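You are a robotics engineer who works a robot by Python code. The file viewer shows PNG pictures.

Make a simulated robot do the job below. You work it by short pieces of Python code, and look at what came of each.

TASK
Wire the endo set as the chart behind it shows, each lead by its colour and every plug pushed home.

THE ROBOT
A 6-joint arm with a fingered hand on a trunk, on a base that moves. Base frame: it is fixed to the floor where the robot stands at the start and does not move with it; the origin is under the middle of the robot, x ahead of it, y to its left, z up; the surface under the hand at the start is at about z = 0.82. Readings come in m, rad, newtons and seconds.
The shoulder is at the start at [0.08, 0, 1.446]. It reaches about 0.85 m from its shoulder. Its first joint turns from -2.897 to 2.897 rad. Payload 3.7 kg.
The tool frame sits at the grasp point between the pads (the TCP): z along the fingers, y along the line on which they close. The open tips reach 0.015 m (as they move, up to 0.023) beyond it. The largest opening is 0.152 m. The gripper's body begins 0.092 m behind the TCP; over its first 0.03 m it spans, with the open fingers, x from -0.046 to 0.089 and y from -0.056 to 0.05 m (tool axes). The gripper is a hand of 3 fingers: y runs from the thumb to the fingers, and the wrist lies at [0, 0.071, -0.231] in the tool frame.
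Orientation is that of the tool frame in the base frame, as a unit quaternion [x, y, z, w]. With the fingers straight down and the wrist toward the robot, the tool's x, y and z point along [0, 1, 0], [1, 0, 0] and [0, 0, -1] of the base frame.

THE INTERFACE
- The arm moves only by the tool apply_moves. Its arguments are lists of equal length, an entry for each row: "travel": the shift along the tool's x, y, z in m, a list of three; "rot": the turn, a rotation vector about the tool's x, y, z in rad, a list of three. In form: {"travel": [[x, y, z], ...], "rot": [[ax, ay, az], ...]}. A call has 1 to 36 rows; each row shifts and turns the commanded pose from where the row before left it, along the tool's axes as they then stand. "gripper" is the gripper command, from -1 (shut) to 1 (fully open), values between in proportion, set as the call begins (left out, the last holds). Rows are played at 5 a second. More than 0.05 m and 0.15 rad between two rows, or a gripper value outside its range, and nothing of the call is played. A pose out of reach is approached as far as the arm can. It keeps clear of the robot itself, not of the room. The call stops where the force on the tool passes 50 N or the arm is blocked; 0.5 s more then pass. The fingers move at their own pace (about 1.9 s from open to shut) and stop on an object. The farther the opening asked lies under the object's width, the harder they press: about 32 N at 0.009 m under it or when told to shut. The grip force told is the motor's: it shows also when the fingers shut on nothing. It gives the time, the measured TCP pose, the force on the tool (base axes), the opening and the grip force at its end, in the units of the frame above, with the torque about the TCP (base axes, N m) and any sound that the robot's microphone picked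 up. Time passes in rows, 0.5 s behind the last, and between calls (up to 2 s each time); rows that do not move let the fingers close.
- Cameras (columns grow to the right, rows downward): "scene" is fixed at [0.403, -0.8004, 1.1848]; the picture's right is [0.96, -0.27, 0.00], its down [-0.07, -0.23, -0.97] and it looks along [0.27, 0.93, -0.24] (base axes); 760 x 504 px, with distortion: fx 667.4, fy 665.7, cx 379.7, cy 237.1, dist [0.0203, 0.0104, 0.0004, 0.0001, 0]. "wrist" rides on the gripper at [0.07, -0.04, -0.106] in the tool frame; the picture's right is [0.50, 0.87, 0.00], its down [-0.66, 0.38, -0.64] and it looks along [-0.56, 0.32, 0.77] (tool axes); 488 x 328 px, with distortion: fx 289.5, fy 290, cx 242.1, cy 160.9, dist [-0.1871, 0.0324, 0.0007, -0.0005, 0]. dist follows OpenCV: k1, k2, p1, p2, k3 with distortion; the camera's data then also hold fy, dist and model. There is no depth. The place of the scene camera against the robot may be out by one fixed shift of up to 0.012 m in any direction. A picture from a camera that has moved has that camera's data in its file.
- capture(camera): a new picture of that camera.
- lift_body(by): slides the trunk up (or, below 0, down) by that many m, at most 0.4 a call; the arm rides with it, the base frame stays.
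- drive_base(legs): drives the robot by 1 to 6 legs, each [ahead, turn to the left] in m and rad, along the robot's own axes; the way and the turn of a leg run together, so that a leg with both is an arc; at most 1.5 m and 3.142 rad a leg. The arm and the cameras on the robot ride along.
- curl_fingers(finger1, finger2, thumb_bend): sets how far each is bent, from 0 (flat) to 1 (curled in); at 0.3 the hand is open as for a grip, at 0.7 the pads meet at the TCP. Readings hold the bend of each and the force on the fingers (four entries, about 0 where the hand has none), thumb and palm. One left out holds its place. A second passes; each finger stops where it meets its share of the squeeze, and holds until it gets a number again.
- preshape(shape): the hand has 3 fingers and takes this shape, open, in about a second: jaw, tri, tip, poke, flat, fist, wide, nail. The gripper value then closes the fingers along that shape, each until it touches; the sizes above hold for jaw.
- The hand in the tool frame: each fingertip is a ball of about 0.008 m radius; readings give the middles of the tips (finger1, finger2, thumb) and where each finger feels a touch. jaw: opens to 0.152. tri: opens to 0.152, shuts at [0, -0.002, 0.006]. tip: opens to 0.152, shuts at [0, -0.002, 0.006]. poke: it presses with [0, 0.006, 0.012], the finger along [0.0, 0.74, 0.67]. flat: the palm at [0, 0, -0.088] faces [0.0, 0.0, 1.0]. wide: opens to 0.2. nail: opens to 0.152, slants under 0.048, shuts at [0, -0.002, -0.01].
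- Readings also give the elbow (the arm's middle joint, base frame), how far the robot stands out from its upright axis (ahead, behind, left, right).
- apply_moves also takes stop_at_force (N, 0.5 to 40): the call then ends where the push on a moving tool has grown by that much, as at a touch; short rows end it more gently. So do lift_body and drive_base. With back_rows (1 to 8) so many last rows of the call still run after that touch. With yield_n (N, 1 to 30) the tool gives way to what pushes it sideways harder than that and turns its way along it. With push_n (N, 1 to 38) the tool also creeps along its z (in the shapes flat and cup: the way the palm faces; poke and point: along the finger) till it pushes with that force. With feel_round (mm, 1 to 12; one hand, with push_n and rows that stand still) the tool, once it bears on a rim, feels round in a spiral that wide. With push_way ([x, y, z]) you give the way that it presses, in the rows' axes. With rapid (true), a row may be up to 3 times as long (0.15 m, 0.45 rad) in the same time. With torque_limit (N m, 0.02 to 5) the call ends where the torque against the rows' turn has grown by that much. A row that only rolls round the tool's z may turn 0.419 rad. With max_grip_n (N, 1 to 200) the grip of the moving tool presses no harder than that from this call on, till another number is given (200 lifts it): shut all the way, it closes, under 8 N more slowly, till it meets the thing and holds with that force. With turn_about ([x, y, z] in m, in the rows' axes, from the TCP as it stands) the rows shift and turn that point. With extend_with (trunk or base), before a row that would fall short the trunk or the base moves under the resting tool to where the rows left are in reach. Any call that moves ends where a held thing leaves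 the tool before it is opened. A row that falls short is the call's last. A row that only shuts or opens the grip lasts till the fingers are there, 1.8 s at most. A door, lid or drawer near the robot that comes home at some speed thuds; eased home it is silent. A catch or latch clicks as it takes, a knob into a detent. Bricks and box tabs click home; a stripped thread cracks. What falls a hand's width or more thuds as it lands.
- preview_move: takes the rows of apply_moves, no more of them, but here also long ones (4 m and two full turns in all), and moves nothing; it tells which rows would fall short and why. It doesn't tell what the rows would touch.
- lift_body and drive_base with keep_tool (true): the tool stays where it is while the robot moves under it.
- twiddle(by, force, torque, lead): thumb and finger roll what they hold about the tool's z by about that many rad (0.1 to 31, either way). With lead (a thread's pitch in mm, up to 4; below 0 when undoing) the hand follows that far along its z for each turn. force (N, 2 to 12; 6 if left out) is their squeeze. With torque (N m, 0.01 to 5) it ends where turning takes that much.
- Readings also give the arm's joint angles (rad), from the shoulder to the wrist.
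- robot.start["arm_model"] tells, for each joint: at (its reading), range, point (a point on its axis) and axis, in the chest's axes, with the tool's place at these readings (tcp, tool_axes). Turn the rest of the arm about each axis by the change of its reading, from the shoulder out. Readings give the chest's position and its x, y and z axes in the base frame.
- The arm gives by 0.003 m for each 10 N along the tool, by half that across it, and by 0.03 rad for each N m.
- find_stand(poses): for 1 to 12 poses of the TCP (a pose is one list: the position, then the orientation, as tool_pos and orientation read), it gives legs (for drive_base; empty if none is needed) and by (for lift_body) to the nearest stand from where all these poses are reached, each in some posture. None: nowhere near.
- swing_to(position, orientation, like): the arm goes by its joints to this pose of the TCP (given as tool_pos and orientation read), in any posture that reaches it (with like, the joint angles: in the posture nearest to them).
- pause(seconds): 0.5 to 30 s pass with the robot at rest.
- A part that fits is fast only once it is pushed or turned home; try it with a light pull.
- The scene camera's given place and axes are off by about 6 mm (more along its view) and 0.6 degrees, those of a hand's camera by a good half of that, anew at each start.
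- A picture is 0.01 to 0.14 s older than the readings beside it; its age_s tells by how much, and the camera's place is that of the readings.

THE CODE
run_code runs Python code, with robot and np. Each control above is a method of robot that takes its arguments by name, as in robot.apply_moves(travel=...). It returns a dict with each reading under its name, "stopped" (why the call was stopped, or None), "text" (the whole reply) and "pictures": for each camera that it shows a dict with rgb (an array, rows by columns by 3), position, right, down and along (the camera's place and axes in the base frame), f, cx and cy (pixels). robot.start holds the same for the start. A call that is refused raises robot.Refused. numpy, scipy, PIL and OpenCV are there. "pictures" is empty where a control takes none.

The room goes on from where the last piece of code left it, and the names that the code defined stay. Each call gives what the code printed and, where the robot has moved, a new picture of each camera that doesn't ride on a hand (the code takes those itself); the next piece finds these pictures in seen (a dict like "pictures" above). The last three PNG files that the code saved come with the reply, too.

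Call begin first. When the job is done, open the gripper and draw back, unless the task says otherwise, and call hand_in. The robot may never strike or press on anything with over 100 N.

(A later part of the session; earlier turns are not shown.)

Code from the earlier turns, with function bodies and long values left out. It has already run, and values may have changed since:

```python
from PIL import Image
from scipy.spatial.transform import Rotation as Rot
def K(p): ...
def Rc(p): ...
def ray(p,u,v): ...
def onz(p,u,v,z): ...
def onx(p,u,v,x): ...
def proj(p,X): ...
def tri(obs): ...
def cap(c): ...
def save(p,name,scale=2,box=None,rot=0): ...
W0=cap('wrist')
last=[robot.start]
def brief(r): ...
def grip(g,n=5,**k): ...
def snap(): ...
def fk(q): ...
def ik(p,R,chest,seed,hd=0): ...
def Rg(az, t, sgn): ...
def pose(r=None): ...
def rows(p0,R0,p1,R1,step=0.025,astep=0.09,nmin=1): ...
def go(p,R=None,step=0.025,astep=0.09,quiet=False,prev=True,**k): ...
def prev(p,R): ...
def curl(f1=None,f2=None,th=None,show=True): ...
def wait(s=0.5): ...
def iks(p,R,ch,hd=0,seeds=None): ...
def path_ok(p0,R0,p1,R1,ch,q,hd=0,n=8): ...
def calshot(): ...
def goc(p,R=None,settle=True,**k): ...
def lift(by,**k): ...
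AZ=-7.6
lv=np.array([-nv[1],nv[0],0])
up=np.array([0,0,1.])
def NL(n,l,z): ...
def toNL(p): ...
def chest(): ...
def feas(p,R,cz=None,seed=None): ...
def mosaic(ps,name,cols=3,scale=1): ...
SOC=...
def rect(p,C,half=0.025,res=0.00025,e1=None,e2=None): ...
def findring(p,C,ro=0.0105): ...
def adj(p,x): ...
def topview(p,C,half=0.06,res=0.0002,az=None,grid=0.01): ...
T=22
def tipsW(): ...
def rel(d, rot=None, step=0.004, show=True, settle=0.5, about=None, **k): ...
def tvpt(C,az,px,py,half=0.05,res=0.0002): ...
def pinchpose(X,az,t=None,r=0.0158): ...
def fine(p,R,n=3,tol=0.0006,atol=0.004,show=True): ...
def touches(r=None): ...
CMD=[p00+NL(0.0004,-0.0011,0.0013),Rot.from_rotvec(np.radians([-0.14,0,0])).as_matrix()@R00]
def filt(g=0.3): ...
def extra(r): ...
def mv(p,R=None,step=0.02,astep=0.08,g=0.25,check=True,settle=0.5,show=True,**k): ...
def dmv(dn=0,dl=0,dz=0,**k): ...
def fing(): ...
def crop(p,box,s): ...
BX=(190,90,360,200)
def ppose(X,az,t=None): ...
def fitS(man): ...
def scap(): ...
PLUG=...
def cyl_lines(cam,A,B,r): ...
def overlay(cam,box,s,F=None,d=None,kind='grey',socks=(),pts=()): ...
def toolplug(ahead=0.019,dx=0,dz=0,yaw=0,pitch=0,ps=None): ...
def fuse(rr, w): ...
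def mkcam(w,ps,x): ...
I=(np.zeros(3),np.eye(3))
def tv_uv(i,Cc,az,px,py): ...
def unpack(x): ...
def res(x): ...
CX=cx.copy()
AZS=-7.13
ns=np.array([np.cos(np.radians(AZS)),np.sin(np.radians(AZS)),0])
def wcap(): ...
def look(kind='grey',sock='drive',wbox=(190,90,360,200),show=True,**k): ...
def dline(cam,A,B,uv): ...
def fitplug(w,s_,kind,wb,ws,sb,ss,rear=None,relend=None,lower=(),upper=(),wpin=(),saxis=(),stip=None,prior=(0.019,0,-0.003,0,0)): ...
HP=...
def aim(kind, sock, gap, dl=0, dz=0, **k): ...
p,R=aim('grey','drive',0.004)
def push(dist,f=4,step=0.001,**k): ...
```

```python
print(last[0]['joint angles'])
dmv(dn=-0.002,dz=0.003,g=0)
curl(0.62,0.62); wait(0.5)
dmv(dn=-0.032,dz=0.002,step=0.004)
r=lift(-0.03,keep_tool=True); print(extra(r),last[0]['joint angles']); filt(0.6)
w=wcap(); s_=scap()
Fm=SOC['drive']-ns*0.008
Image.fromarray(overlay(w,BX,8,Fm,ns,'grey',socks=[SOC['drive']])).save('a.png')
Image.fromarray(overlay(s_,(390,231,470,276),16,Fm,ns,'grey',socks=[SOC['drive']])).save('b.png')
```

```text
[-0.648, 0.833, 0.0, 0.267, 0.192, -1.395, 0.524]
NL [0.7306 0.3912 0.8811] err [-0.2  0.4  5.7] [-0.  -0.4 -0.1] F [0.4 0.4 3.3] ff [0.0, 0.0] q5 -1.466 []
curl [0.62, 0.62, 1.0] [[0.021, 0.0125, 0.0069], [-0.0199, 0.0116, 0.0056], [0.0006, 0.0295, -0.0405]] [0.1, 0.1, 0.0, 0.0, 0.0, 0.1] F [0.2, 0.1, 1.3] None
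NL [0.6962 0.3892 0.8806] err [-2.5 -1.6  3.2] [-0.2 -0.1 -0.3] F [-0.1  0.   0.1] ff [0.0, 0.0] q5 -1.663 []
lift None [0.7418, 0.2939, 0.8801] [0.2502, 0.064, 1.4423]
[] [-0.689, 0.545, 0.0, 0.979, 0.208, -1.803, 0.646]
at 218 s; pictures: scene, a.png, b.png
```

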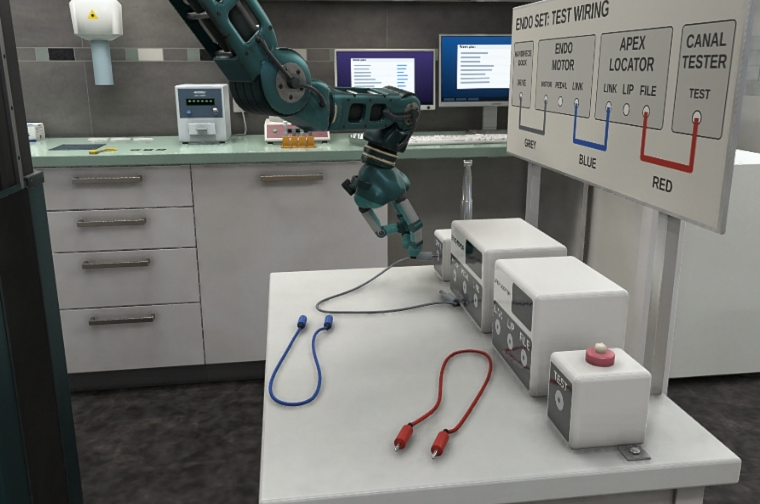

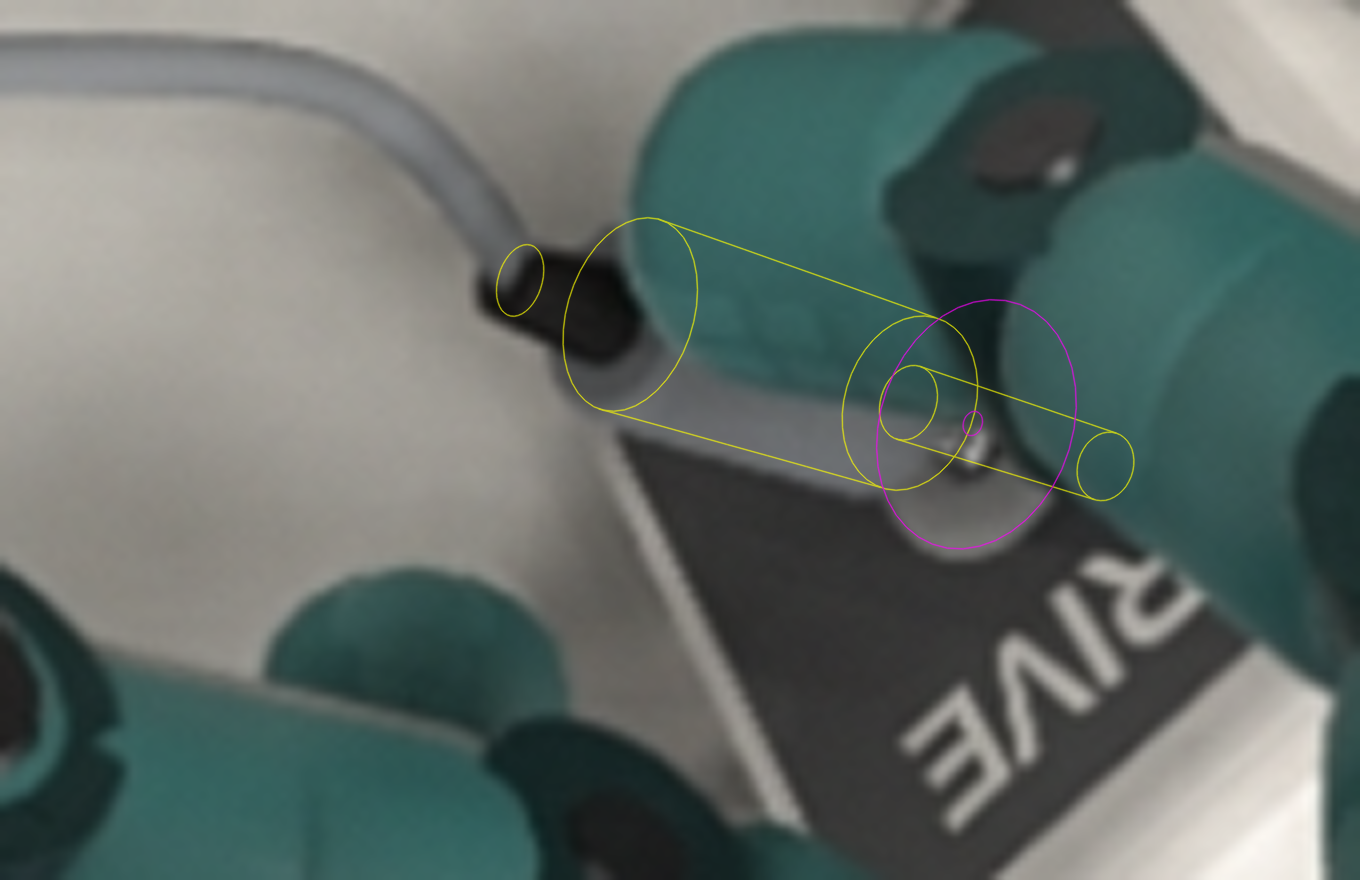

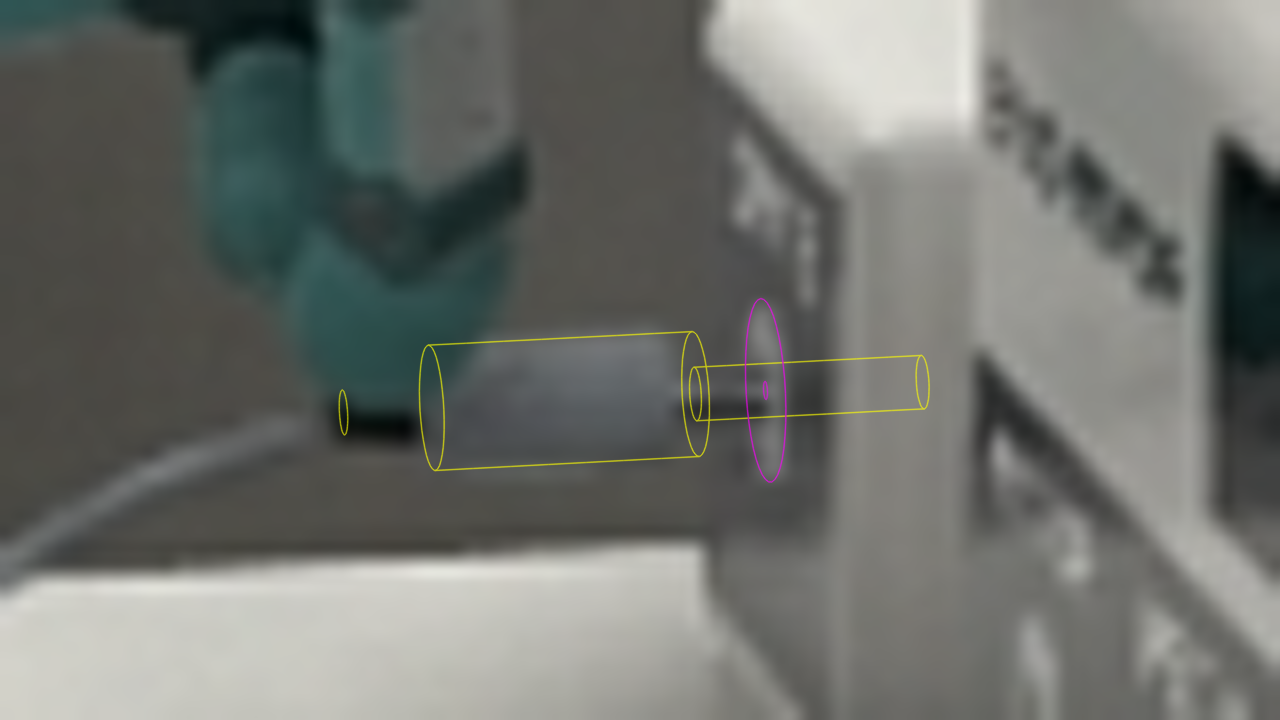

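```python
Rp=Rg(AZS,T,1)
def pushpose(sock,rear_gap,dz=0.0065):
    return SOC[sock]-ns*(rear_gap+0.0156)+up*dz
mv(pushpose('drive',0.039+0.005),Rp,step=0.003); mv(pushpose('drive',0.039+0.005),Rp)
curl(0.68,0.68); wait(0.5); fing()
def look2(sock,gap,kind,wb=BX):
    w=wcap(); s_=scap(); Fm=SOC[sock]-ns*gap; u,v=proj(s_,SOC[sock])[0]; sb=(int(u)-50,int(v)-24,int(u)+20,int(v)+21)
    a=overlay(w,wb,5,Fm,ns,kind,socks=[SOC[sock]]); b=overlay(s_,sb,12,Fm,ns,kind,socks=[SOC[sock]])
    H=max(a.shape[0],b.shape[0]); pad=lambda x:np.pad(x,((0,H-x.shape[0]),(0,0),(0,0)))
    return np.hstack([pad(a),pad(b)])
ims=[look2('drive',0.009,'grey')]
for i in range(5):
    r=push(0.003,6); 
    if r['stopped']: break
fing(); ims.append(look2('drive',0.0,'grey')); mosaic(ims,'a',cols=1)
```

```text
NL [0.6985 0.3893 0.8658] err [-1.6 -1.5  0.9] [ 0.2 -0.1  0.1] F [-0.1  0.2 -0.1] ff [0.0, 0.0] q5 -1.714 []
NL [0.6989 0.389  0.865 ] err [-1.2 -1.8  0.1] [ 0.3 -0.2  0.2] F [0.3 0.2 0.1] ff [0.0, 0.0] q5 -1.709 []
curl [0.67, 0.68, 1.0] [[0.0106, 0.007, 0.0075], [-0.0105, 0.0055, 0.0059], [-0.0008, 0.0291, -0.0411]] [0.1, 0.0, 0.0, 0.0, 0.0, 0.0] F [0.4, 0.4, 0.2] None
tips [[0.0106, 0.007, 0.0075], [-0.0105, 0.0055, 0.0059]] [] ff [0.1, 0.0, 0.0] bend [0.67, 0.68, 1.0]
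NL [0.7026 0.3888 0.8647] err [-0.2 -1.5 -0.2] [ 0.2 -0.1  0.1] F [-1.   1.   0.5] ff [0.2, 0.1] q5 -1.702 []
NL [0.7048 0.3916 0.8634] err [-1.   1.2 -1.5] [ 0.2 -0.1  0.1] F [-1.1  0.8  0.7] ff [1.2, 0.3] q5 -1.684 ['touch: [[0.0037, 0.0075, 0.0073], [-0.0031, 0.0074, 0.0079], -]']
NL [0.7072 0.3907 0.8638] err [-1.6  0.3 -1.1] [0.  0.1 0.2] F [-2.5  0.1  0.1] ff [2.4, 2.2] q5 -1.682 ['touch: [[0.0059, 0.0099, 0.0059], [-0.0031, 0.0089, 0.0072], -]']
NL [0.7074 0.3908 0.8649] err [-4.4  0.4 -0. ] [0.  0.2 0.3] F [-7.1  1.4  1.4] ff [4.8, 3.7] q5 -1.681 ['touch: [[0.0055, 0.0108, 0.0087], [-0.0057, 0.0094, 0.0086], -]']
NL [0.7091 0.3905 0.866 ] err [-5.7  0.1  1.1] [0.  0.4 0.3] F [-10.7   0.8   1. ] ff [6.3, 5.3] q5 -1.677 ['touch: [[0.0058, 0.0102, 0.009], [-0.0071, 0.0108, 0.0088], -]']
tips [[0.0097, 0.0048, 0.0072], [-0.0111, 0.0061, 0.0061]] ['touch: [[0.0065, 0.0098, 0.0095], [-0.0061, 0.0108, 0.0092], -]'] ff [6.3, 5.3, 0.1] bend [0.68, 0.68, 1.0]
at 231 s; pictures: scene, a.png
```

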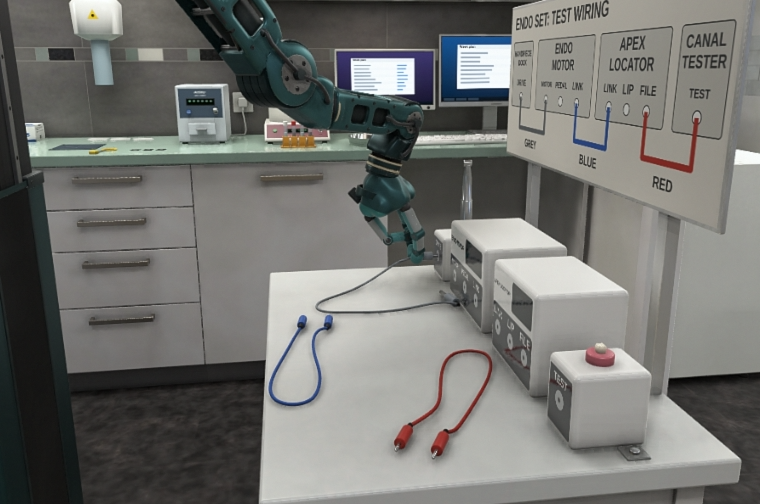

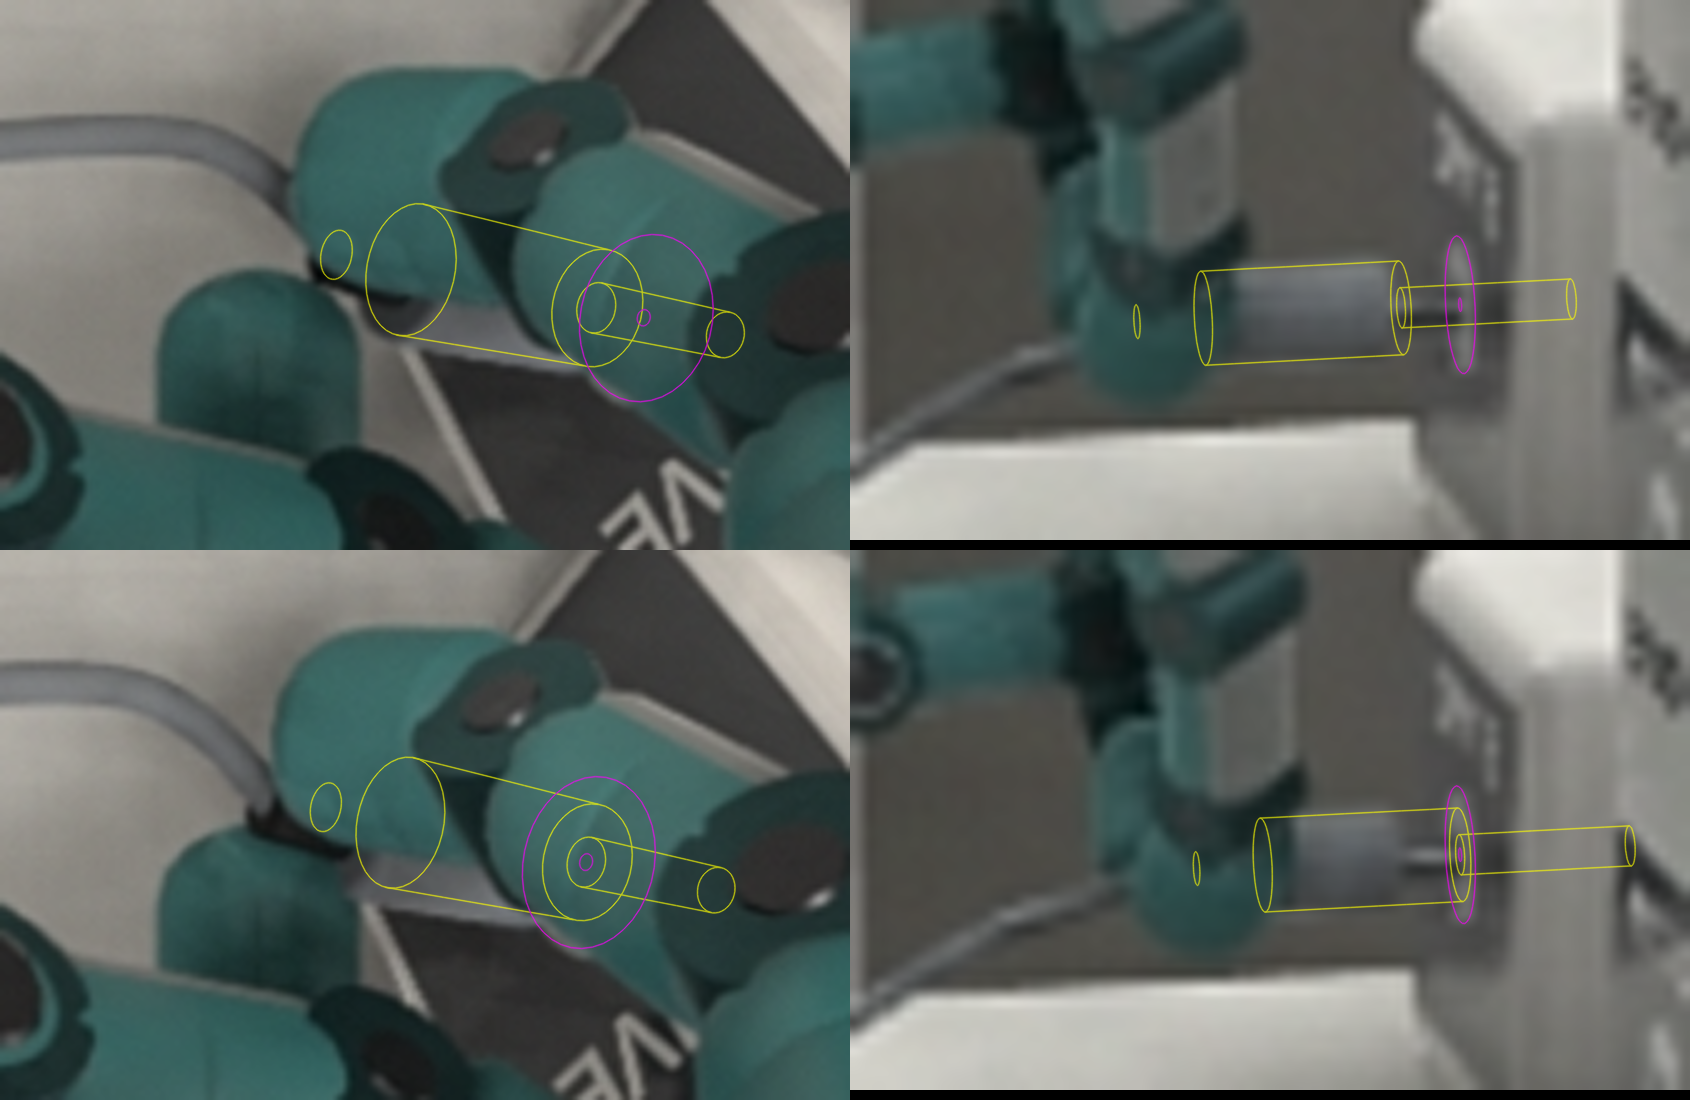

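```python
def Fn(): return -toNL(last[0].get('mean force',last[0]['force']))[0]
for i in range(8):
    r=push(0.002,10)
    if r['stopped'] or Fn()>23: break
fing(); mosaic([look2('drive',0.0,'grey')],'a',cols=1)
```

```text
NL [0.7103 0.3906 0.865 ] err [-6.5  0.1  0.1] [-0.   0.3  0.2] F [-10.6  -0.    0.7] ff [6.5, 5.1] q5 -1.667 ['touch: [[0.007, 0.0097, 0.0075], [-0.0067, 0.0107, 0.0084], -]']
NL [0.7111 0.3923 0.8648] err [-7.8  1.8 -0.1] [-0.   0.3  0.2] F [-12.1  -0.    3. ] ff [7.7, 6.5] q5 -1.658 ['touch: [[0.0066, 0.01, 0.0085], [-0.0072, 0.0089, 0.0084], -]']
NL [0.7136 0.39   0.8637] err [-7.2 -0.5 -1.2] [-0.   0.3  0.2] F [-12.2   0.4   2.8] ff [8.0, 6.1] q5 -1.653 ['touch: [[0.0072, 0.0098, 0.0094], [-0.0069, 0.0098, 0.0076], -]']
NL [0.7156 0.3911 0.8653] err [-7.3  0.6  0.4] [-0.   0.3  0.2] F [-10.8   0.5   1.9] ff [7.0, 5.0] q5 -1.648 ['touch: [[0.0071, 0.0103, 0.0093], [-0.007, 0.0098, 0.0078], -]']
NL [0.7173 0.3918 0.864 ] err [-7.5  1.3 -0.9] [-0.1  0.4  0.2] F [-11.9  -0.4   3.4] ff [6.9, 6.6] q5 -1.634 ['touch: [[0.0066, 0.0107, 0.0097], [-0.007, 0.0089, 0.0081], -]']
NL [0.7191 0.3903 0.8641] err [-7.7 -0.2 -0.8] [-0.   0.3  0.2] F [-12.6  -0.3   3.4] ff [7.6, 8.2] q5 -1.625 ['touch: [[0.0073, 0.01, 0.0084], [-0.0073, 0.0103, 0.0082], -]', 'heard: snap']
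NL [0.7194 0.3907 0.8641] err [-9.5  0.1 -0.8] [-0.2  0.3  0.2] F [-15.7  -1.8   4.8] ff [8.6, 10.9] q5 -1.618 ['touch: [[0.0071, 0.0107, 0.009], [-0.0064, 0.0104, 0.0093], -]']
NL [0.7197 0.3915 0.8635] err [-11.1   1.   -1.4] [-0.1  0.6  0.4] F [-18.   -0.1   3.2] ff [10.4, 10.9] q5 -1.611 ['touch: [[0.0071, 0.0096, 0.007], [-0.0064, 0.0108, 0.006], -]']
tips [[0.0109, 0.0061, 0.0046], [-0.01, 0.0063, 0.0057]] ['touch: [[0.007, 0.0096, 0.0073], [-0.007, 0.01, 0.0067], -]'] ff [10.4, 10.9, 0.0] bend [0.68, 0.69, 1.0]
at 243 s; pictures: scene, a.png
```

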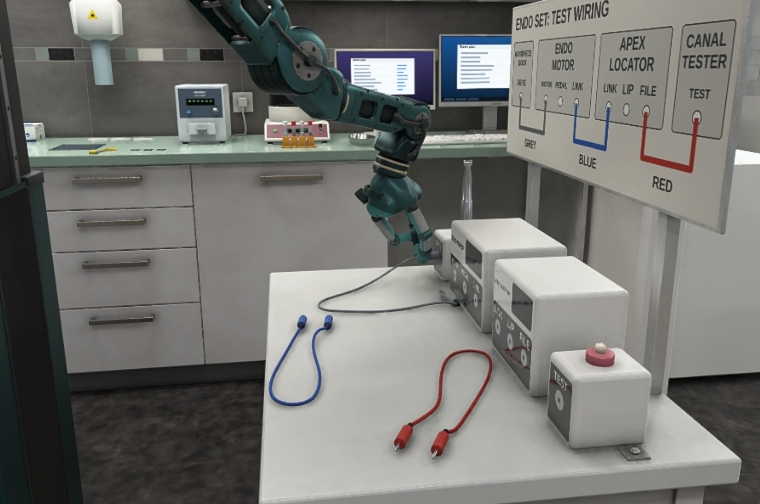

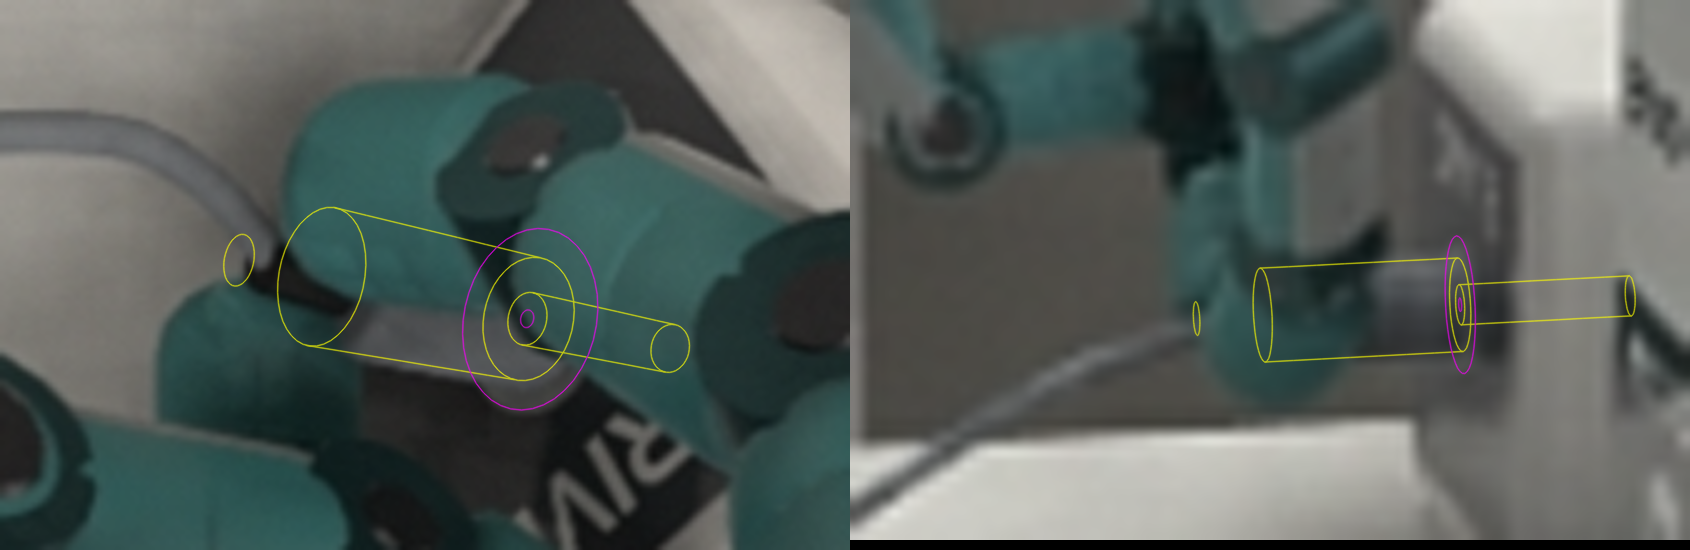

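```python
def retreat():
    mv(CMD[0]-ns*0.015,step=0.003,g=0,check=False)
    curl(0.62,0.62,show=False); wait(0.5)
    mv(CMD[0]-ns*0.004+up*0.024,step=0.004)
retreat()
mosaic([look2('drive',0.0,'grey')],'a',cols=1)
mv(*ppose(NL(0.67,0.33,0.875),20))
w=wcap(); save(w,'b',2.5); save(cap('scene'),'c',6,(290,220,490,350))
```

```text
NL [0.7154 0.3918 0.8648] err [-0.4  1.3 -0.1] [ 0.1 -0.   0.1] F [0.1 0.7 0.8] ff [1.8, 1.1] q5 -1.656 ['touch: [[0.003, 0.0056, 0.0057], [-0.0039, 0.0073, 0.0052], -]', 'stopped in row 5: the held thing left the tool; the commanded pose is now the measured one']
NL [0.7123 0.3919 0.8887] err [-0.5  1.4 -0.2] [ 0.1 -0.   0.1] F [-0.2  0.   0.2] ff [0.0, 0.0] q5 -1.78 []
NL [0.6606 0.3247 0.881 ] err [ 0.6 -0.  -3.4] [ 0.1 -0.3  0.1] F [-0.1 -0.3  0.2] ff [0.0, 0.0] q5 -2.011 []
at 251 s; pictures: scene, a.png, b.png, c.png
```

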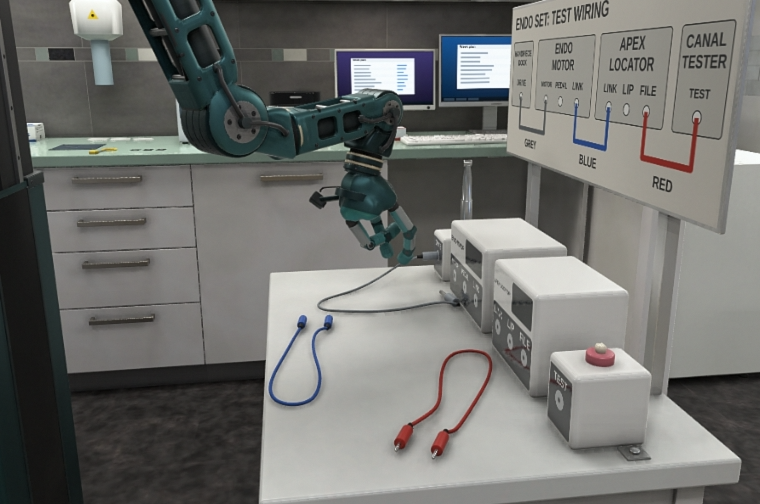

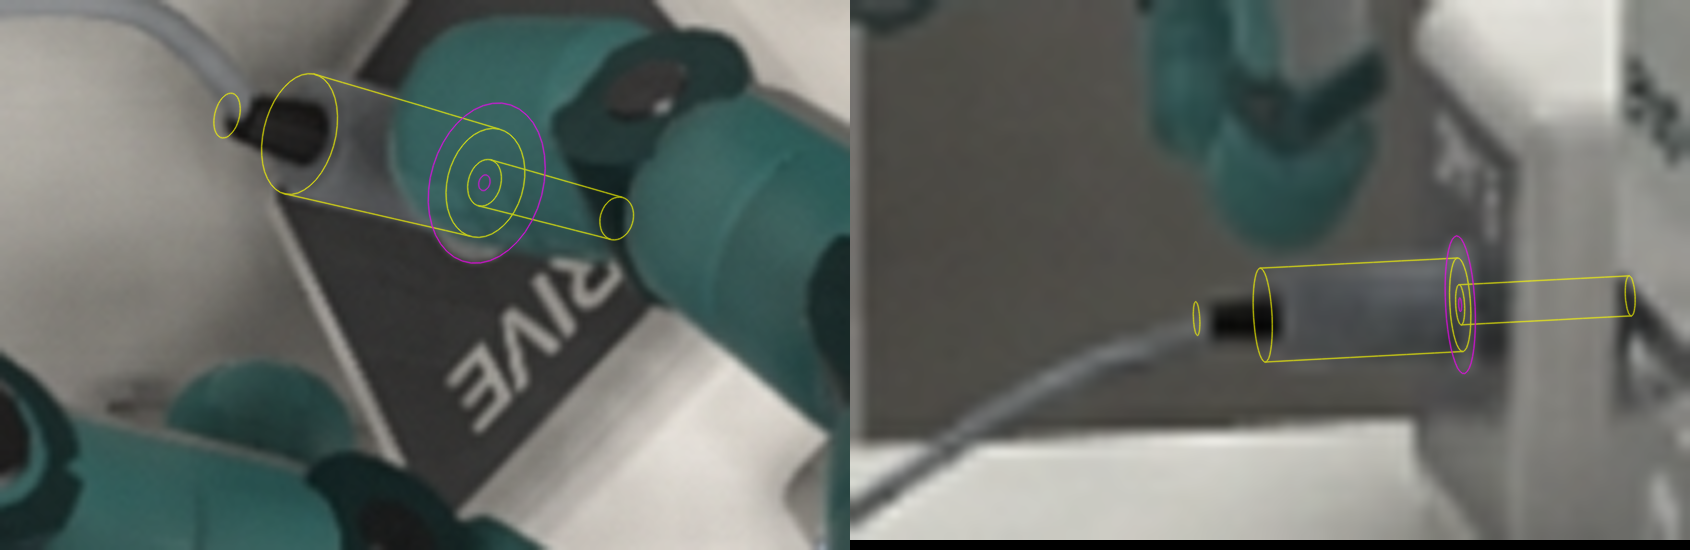

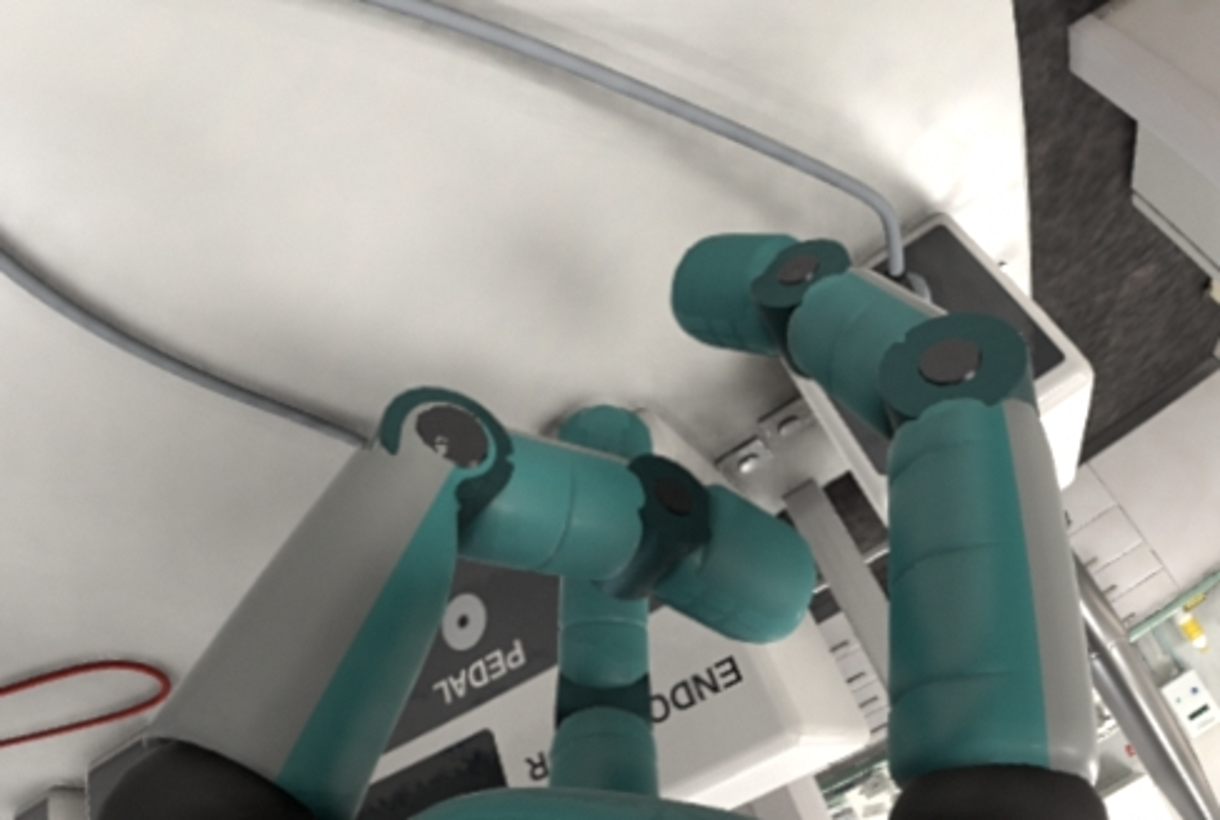

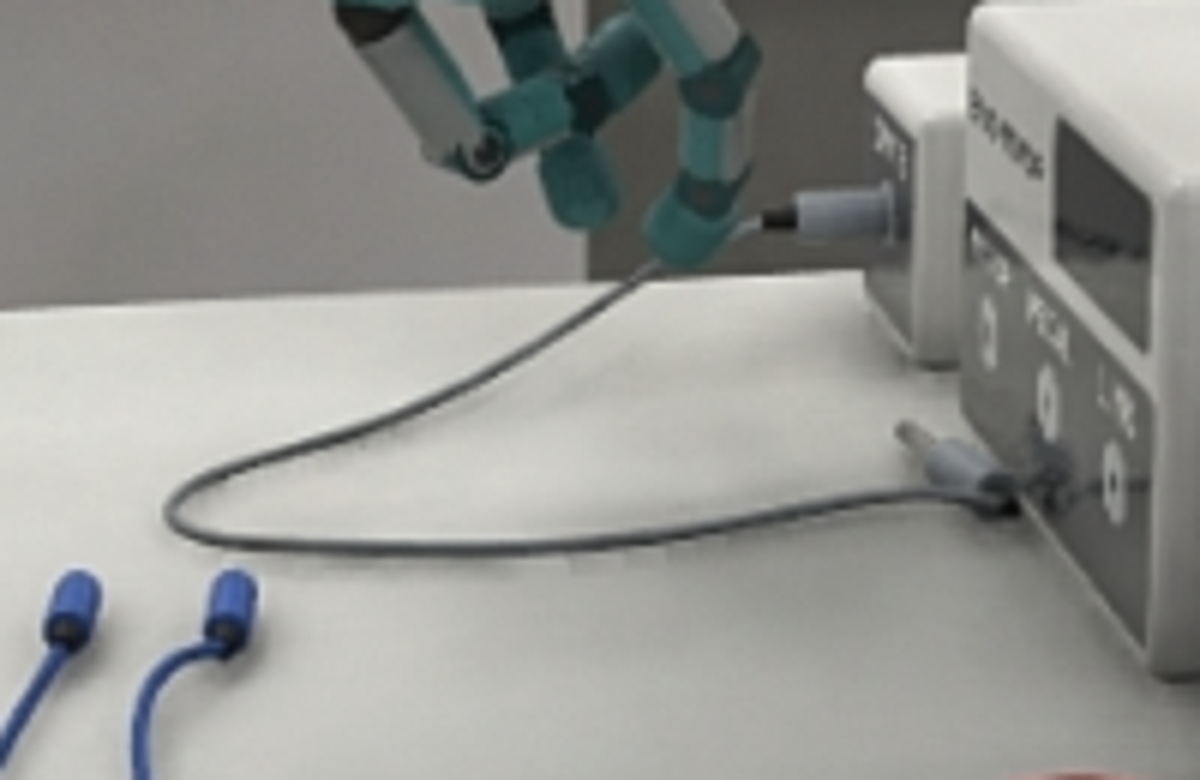

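```python
r=lift(0.03); CMD[0]=CMD[0]+[0,0,0.03]; filt(0.7)
def lookat(X,az,t,uv,z):
    R=Rg(az,t,1); c=mkcam(W0,(np.zeros(3),R),CX); o,d=ray(c,*uv)
    s_=(X[2]-(z+o[2]))/d[2]; return np.array(X)-o-d*s_,R
p,R=lookat(NL(0.735,0.24,0.827),20,22,(225,95),0.875); print(toNL(p),feas(p,R))
mv(*ppose(NL(0.68,0.26,0.89),20)); mv(*ppose(NL(0.715,0.22,0.875),10))
w=wcap(); save(w,'a',2.5)
Image.fromarray(topview(w,NL(0.73,0.23,0.827),0.08,az=AZ)).save('b.png')
```

```text
lift None [0.6974, 0.234, 0.9112] [0.2507, 0.0643, 1.4703]
[0.7272 0.2379 0.875 ] [-0.34  0.35  1.17 -0.05 -1.84 -0.16]
NL [0.6694 0.2558 0.8971] err [-0.6  1.  -2.3] [-0.  -0.1  0.2] F [-0.5 -0.1  0.1] ff [0.0, 0.1] q5 -1.997 []
NL [0.7035 0.215  0.8847] err [-0.6 -1.5  0.3] [0.2 0.1 0. ] F [ 0.3  0.1 -0. ] ff [0.1, 0.1] q5 -1.927 []
at 256 s; pictures: scene, a.png, b.png
```

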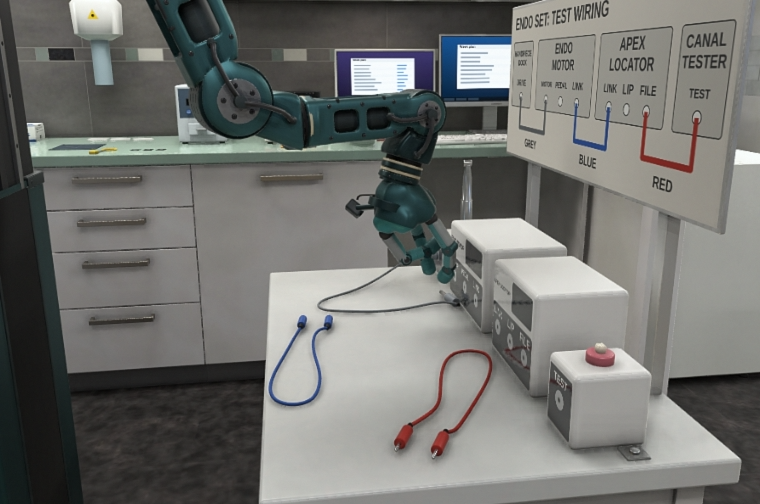

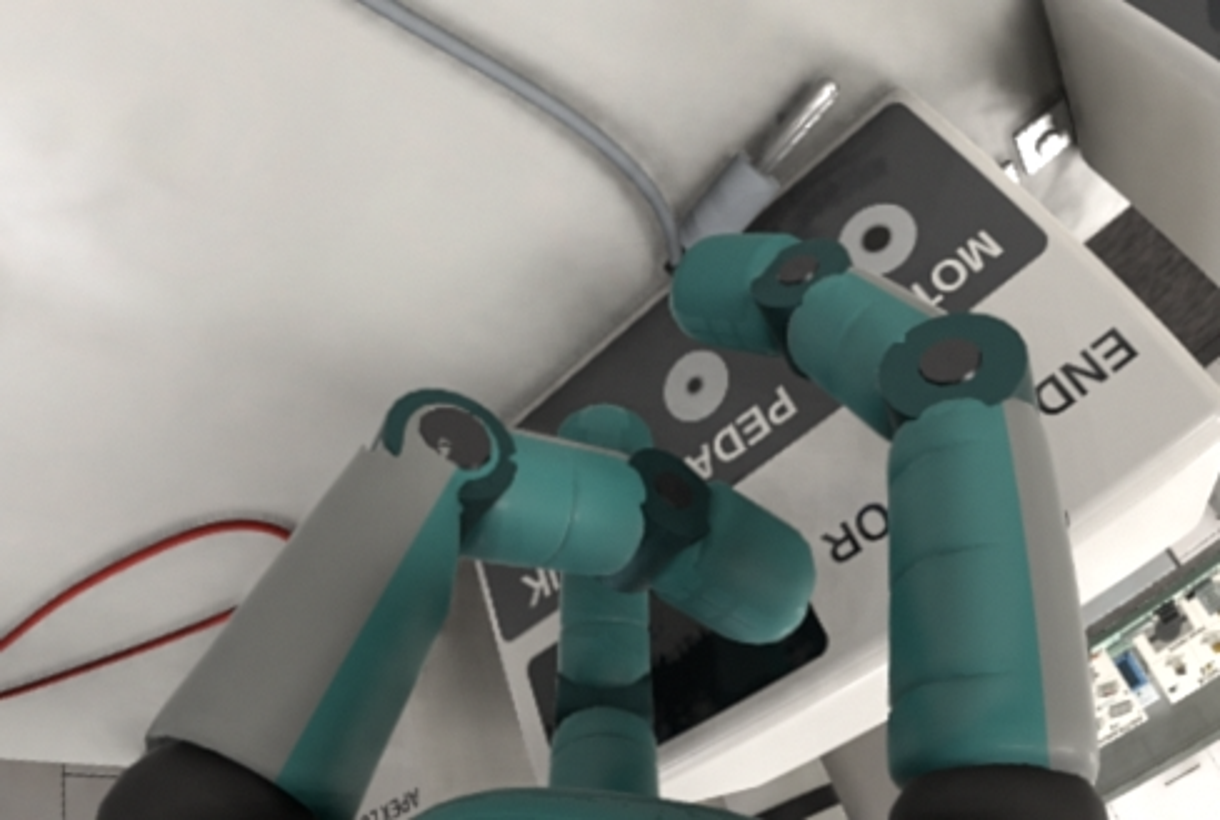

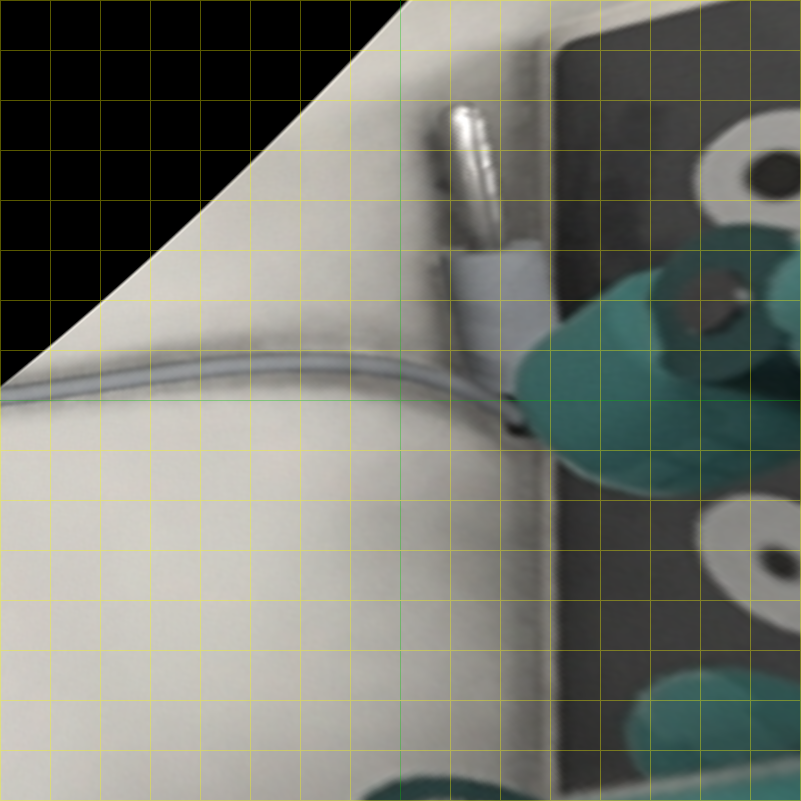

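```python
s_=scap()
sc=np.array([(500,550),(600,543),(700,531),(800,513),(880,499),(930,496),(970,501)]); sc=(sc+0.5)/6-0.5+[290,220]
for q in [(400,20),(480,62),(560,112),(620,160),(655,200),(672,245)]:
    uv=(np.array(q)+.5)/2.5-.5; best=None
    for z in np.arange(0.815,0.84,0.0002):
        X=onz(w,*uv,z); u,v=proj(s_,X)[0]; e=abs(np.interp(u,sc[:,0],sc[:,1])-v)
        if best is None or e<best[0]: best=(e,X)
    print(q,toNL(best[1]),round(best[0],2),toNL(onz(w,*uv,0.822)))
for q in [(170,515),(200,480),(300,445),(400,410),(200,535),(300,548),(75,600),(233,598)]:
    print(q,toNL(onz(s_,*((np.array(q)+.5)/6-.5+[290,220]),0.822 if q[1]<560 else 0.826)))
```

```text
(400, 20) [0.6552 0.2291 0.8212] 0.06 [0.6549 0.2292 0.822 ]
(480, 62) [0.6741 0.2326 0.8212] 0.05 [0.6738 0.2327 0.822 ]
(560, 112) [0.696  0.2357 0.8226] 0.05 [0.6964 0.2356 0.822 ]
(620, 160) [0.7162 0.2369 0.8246] 0.05 [0.7182 0.2365 0.822 ]
(655, 200) [0.7322 0.2355 0.826 ] 0.02 [0.7358 0.2348 0.822 ]
(672, 245) [0.7486 0.2293 0.826 ] 0.05 [0.7526 0.2285 0.822 ]
(170, 515) [0.5394 0.2656 0.822 ]
(200, 480) [0.5486 0.2915 0.822 ]
(300, 445) [0.5775 0.3153 0.822 ]
(400, 410) [0.6079 0.3403 0.822 ]
(200, 535) [0.5464 0.2493 0.822 ]
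(300, 548) [0.5713 0.2355 0.822 ]
(75, 600) [0.513  0.1984 0.826 ]
(233, 598) [0.5515 0.1932 0.826 ]
at 256 s; pictures: none, as the robot has not moved
```

```python
curl(0.655,0.655); 
X=NL(0.724,0.2365,0.85)
p,R=pinchpose(X,AZ-5,r=0.009); mv(p,R,step=0.008); mv(p-up*0.006,R)
r=mv(p-up*0.024,R,step=0.001,stop_at_force=2); print(toNL(tipsW()[0]),toNL(tipsW()[1]))
w0=wcap()
dmv(dz=0.001,g=0)
curl(0.72,0.72); wait(0.6); fing(); print(last[0]['force'])
w=wcap(); s_=scap()
mosaic([crop(w0,BX,4),crop(w,BX,4),crop(s_,(400,270,485,325),8)],'a',cols=2)
```

```text
curl [0.65, 0.65, 1.0] [[0.0148, 0.0089, 0.0057], [-0.0164, 0.0093, 0.0058], [0.0007, 0.029, -0.0392]] [0.0, 0.1, 0.1, 0.0, 0.1, 0.1] F [0.6, -0.7, 0.2] None
NL [0.7179 0.2376 0.8538] err [ 0.3  0.6 -0.1] [0.2 0.1 0.1] F [ 0.2  0.2 -0.4] ff [0.1, 0.0] q5 -1.731 []
NL [0.7171 0.2363 0.849 ] err [-0.5 -0.7  1.1] [ 0.2 -0.1  0.1] F [-0.2  0.2 -0. ] ff [0.1, 0.0] q5 -1.705 []
NL [0.7171 0.2363 0.8326] err [-0.5 -0.7  2.7] [ 0.2 -0.1  0.2] F [0.5 0.  1.1] ff [0.7, 0.1] q5 -1.634 ['touch: [-, [-0.0171, 0.0044, 0.0153], -]', "stopped in row 18: the force on the tool changed by as much as was asked; the commanded pose now lies on the row's line, as far along as the tool got"]
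[0.7287 0.2502 0.8307] [0.7257 0.2197 0.8317]
NL [0.717  0.2366 0.8341] err [-0.6 -0.4 -1.3] [0.1 0.  0. ] F [ 0.3 -0.1 -0.1] ff [0.0, 0.0] q5 -1.639 []
curl [0.7, 0.7, 1.0] [[0.0076, 0.0039, 0.0057], [-0.0086, 0.0051, 0.0061], [-0.0005, 0.0292, -0.0402]] [0.1, 0.0, 0.0, 0.0, 0.1, 0.0] F [-1.2, 0.5, 1.0] None
tips [[0.0086, 0.0054, 0.0057], [-0.0086, 0.0051, 0.0061]] ['touch: [[0.0095, -0.0011, 0.0148], -, -]'] ff [0.5, 0.1, 0.0] bend [0.7, 0.7, 1.0]
[-0.4, -0.3, 0.6]
at 267 s; pictures: scene, a.png
```

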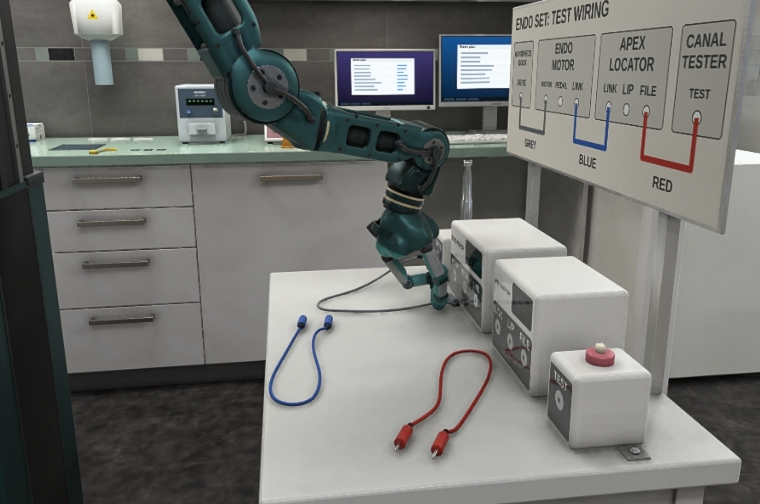

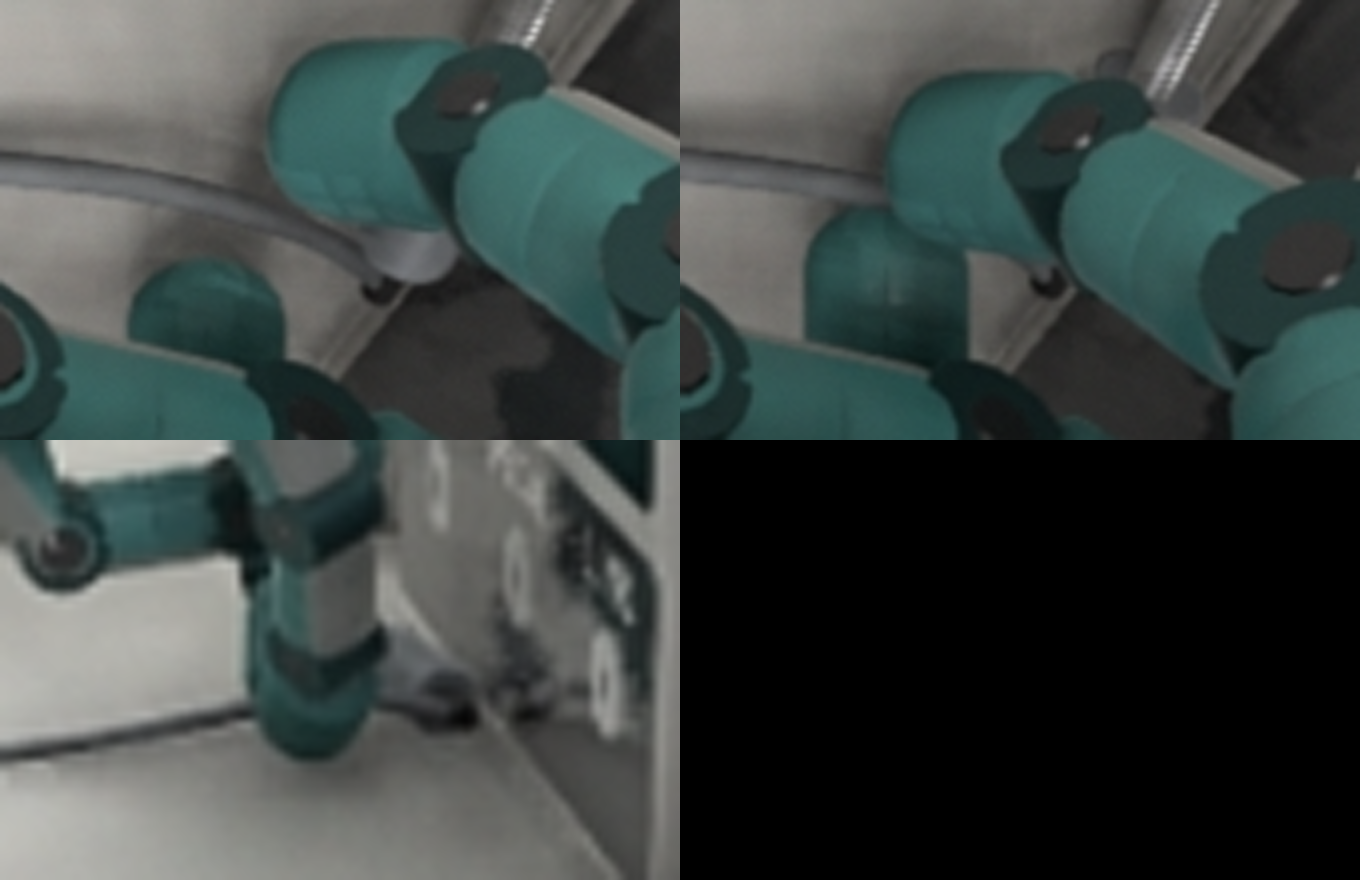

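```python
curl(0.76,0.76); wait(0.8); fing(); print(last[0]['force'])
w=wcap(); s_=scap()
mosaic([crop(w,BX,4),crop(s_,(400,270,485,325),8)],'a',cols=2)
```

```text
curl [0.71, 0.71, 1.0] [[0.0088, 0.0042, 0.004], [-0.0084, 0.0042, 0.0046], [-0.0005, 0.0301, -0.0409]] [0.1, 0.0, 0.1, 0.0, 0.0, 0.1] F [-0.6, 0.1, -0.4] None
tips [[0.0071, 0.0041, 0.0038], [-0.0073, 0.004, 0.0044]] [] ff [0.1, 0.0, 0.0] bend [0.71, 0.71, 1.0]
[0.2, 1.1, 0.0]
at 269 s; pictures: scene, a.png
```

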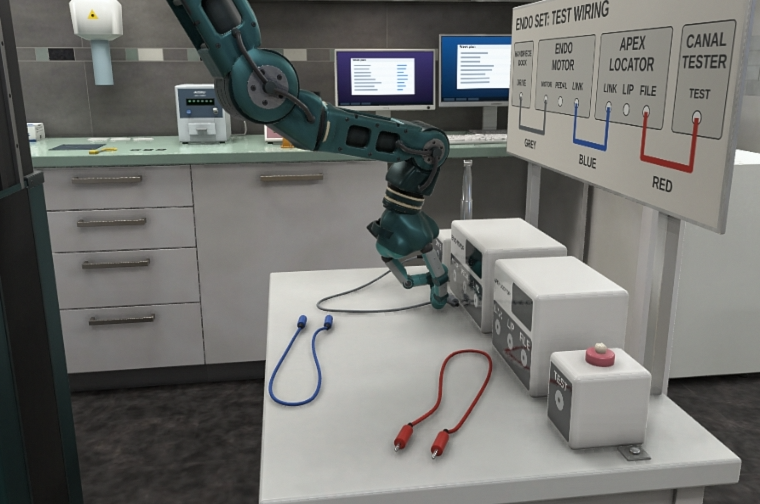

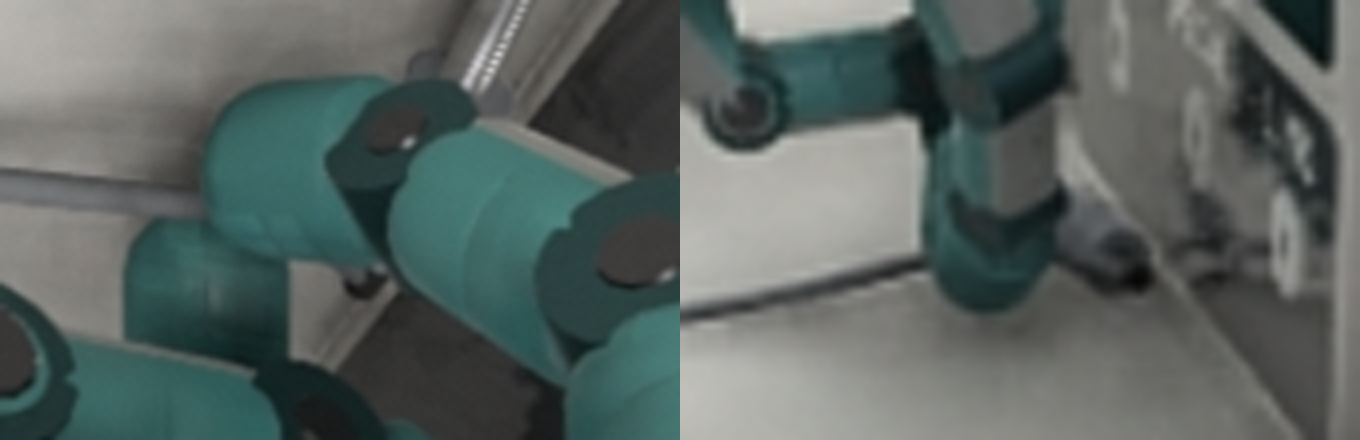

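```python
dmv(dn=-0.02,dl=0.004,step=0.003); fing()
w=wcap(); s_=scap()
mosaic([crop(w,BX,4),crop(s_,(390,270,475,325),8)],'a',cols=2)
```

```text
NL [0.6974 0.2406 0.834 ] err [-0.2 -0.5 -1.4] [0.1 0.  0. ] F [ 0.2 -0.  -0. ] ff [0.0, 0.1] q5 -1.672 []
tips [[0.0071, 0.0041, 0.0038], [-0.0073, 0.004, 0.0044]] [] ff [0.0, 0.1, 0.1] bend [0.71, 0.71, 1.0]
at 272 s; pictures: scene, a.png
```

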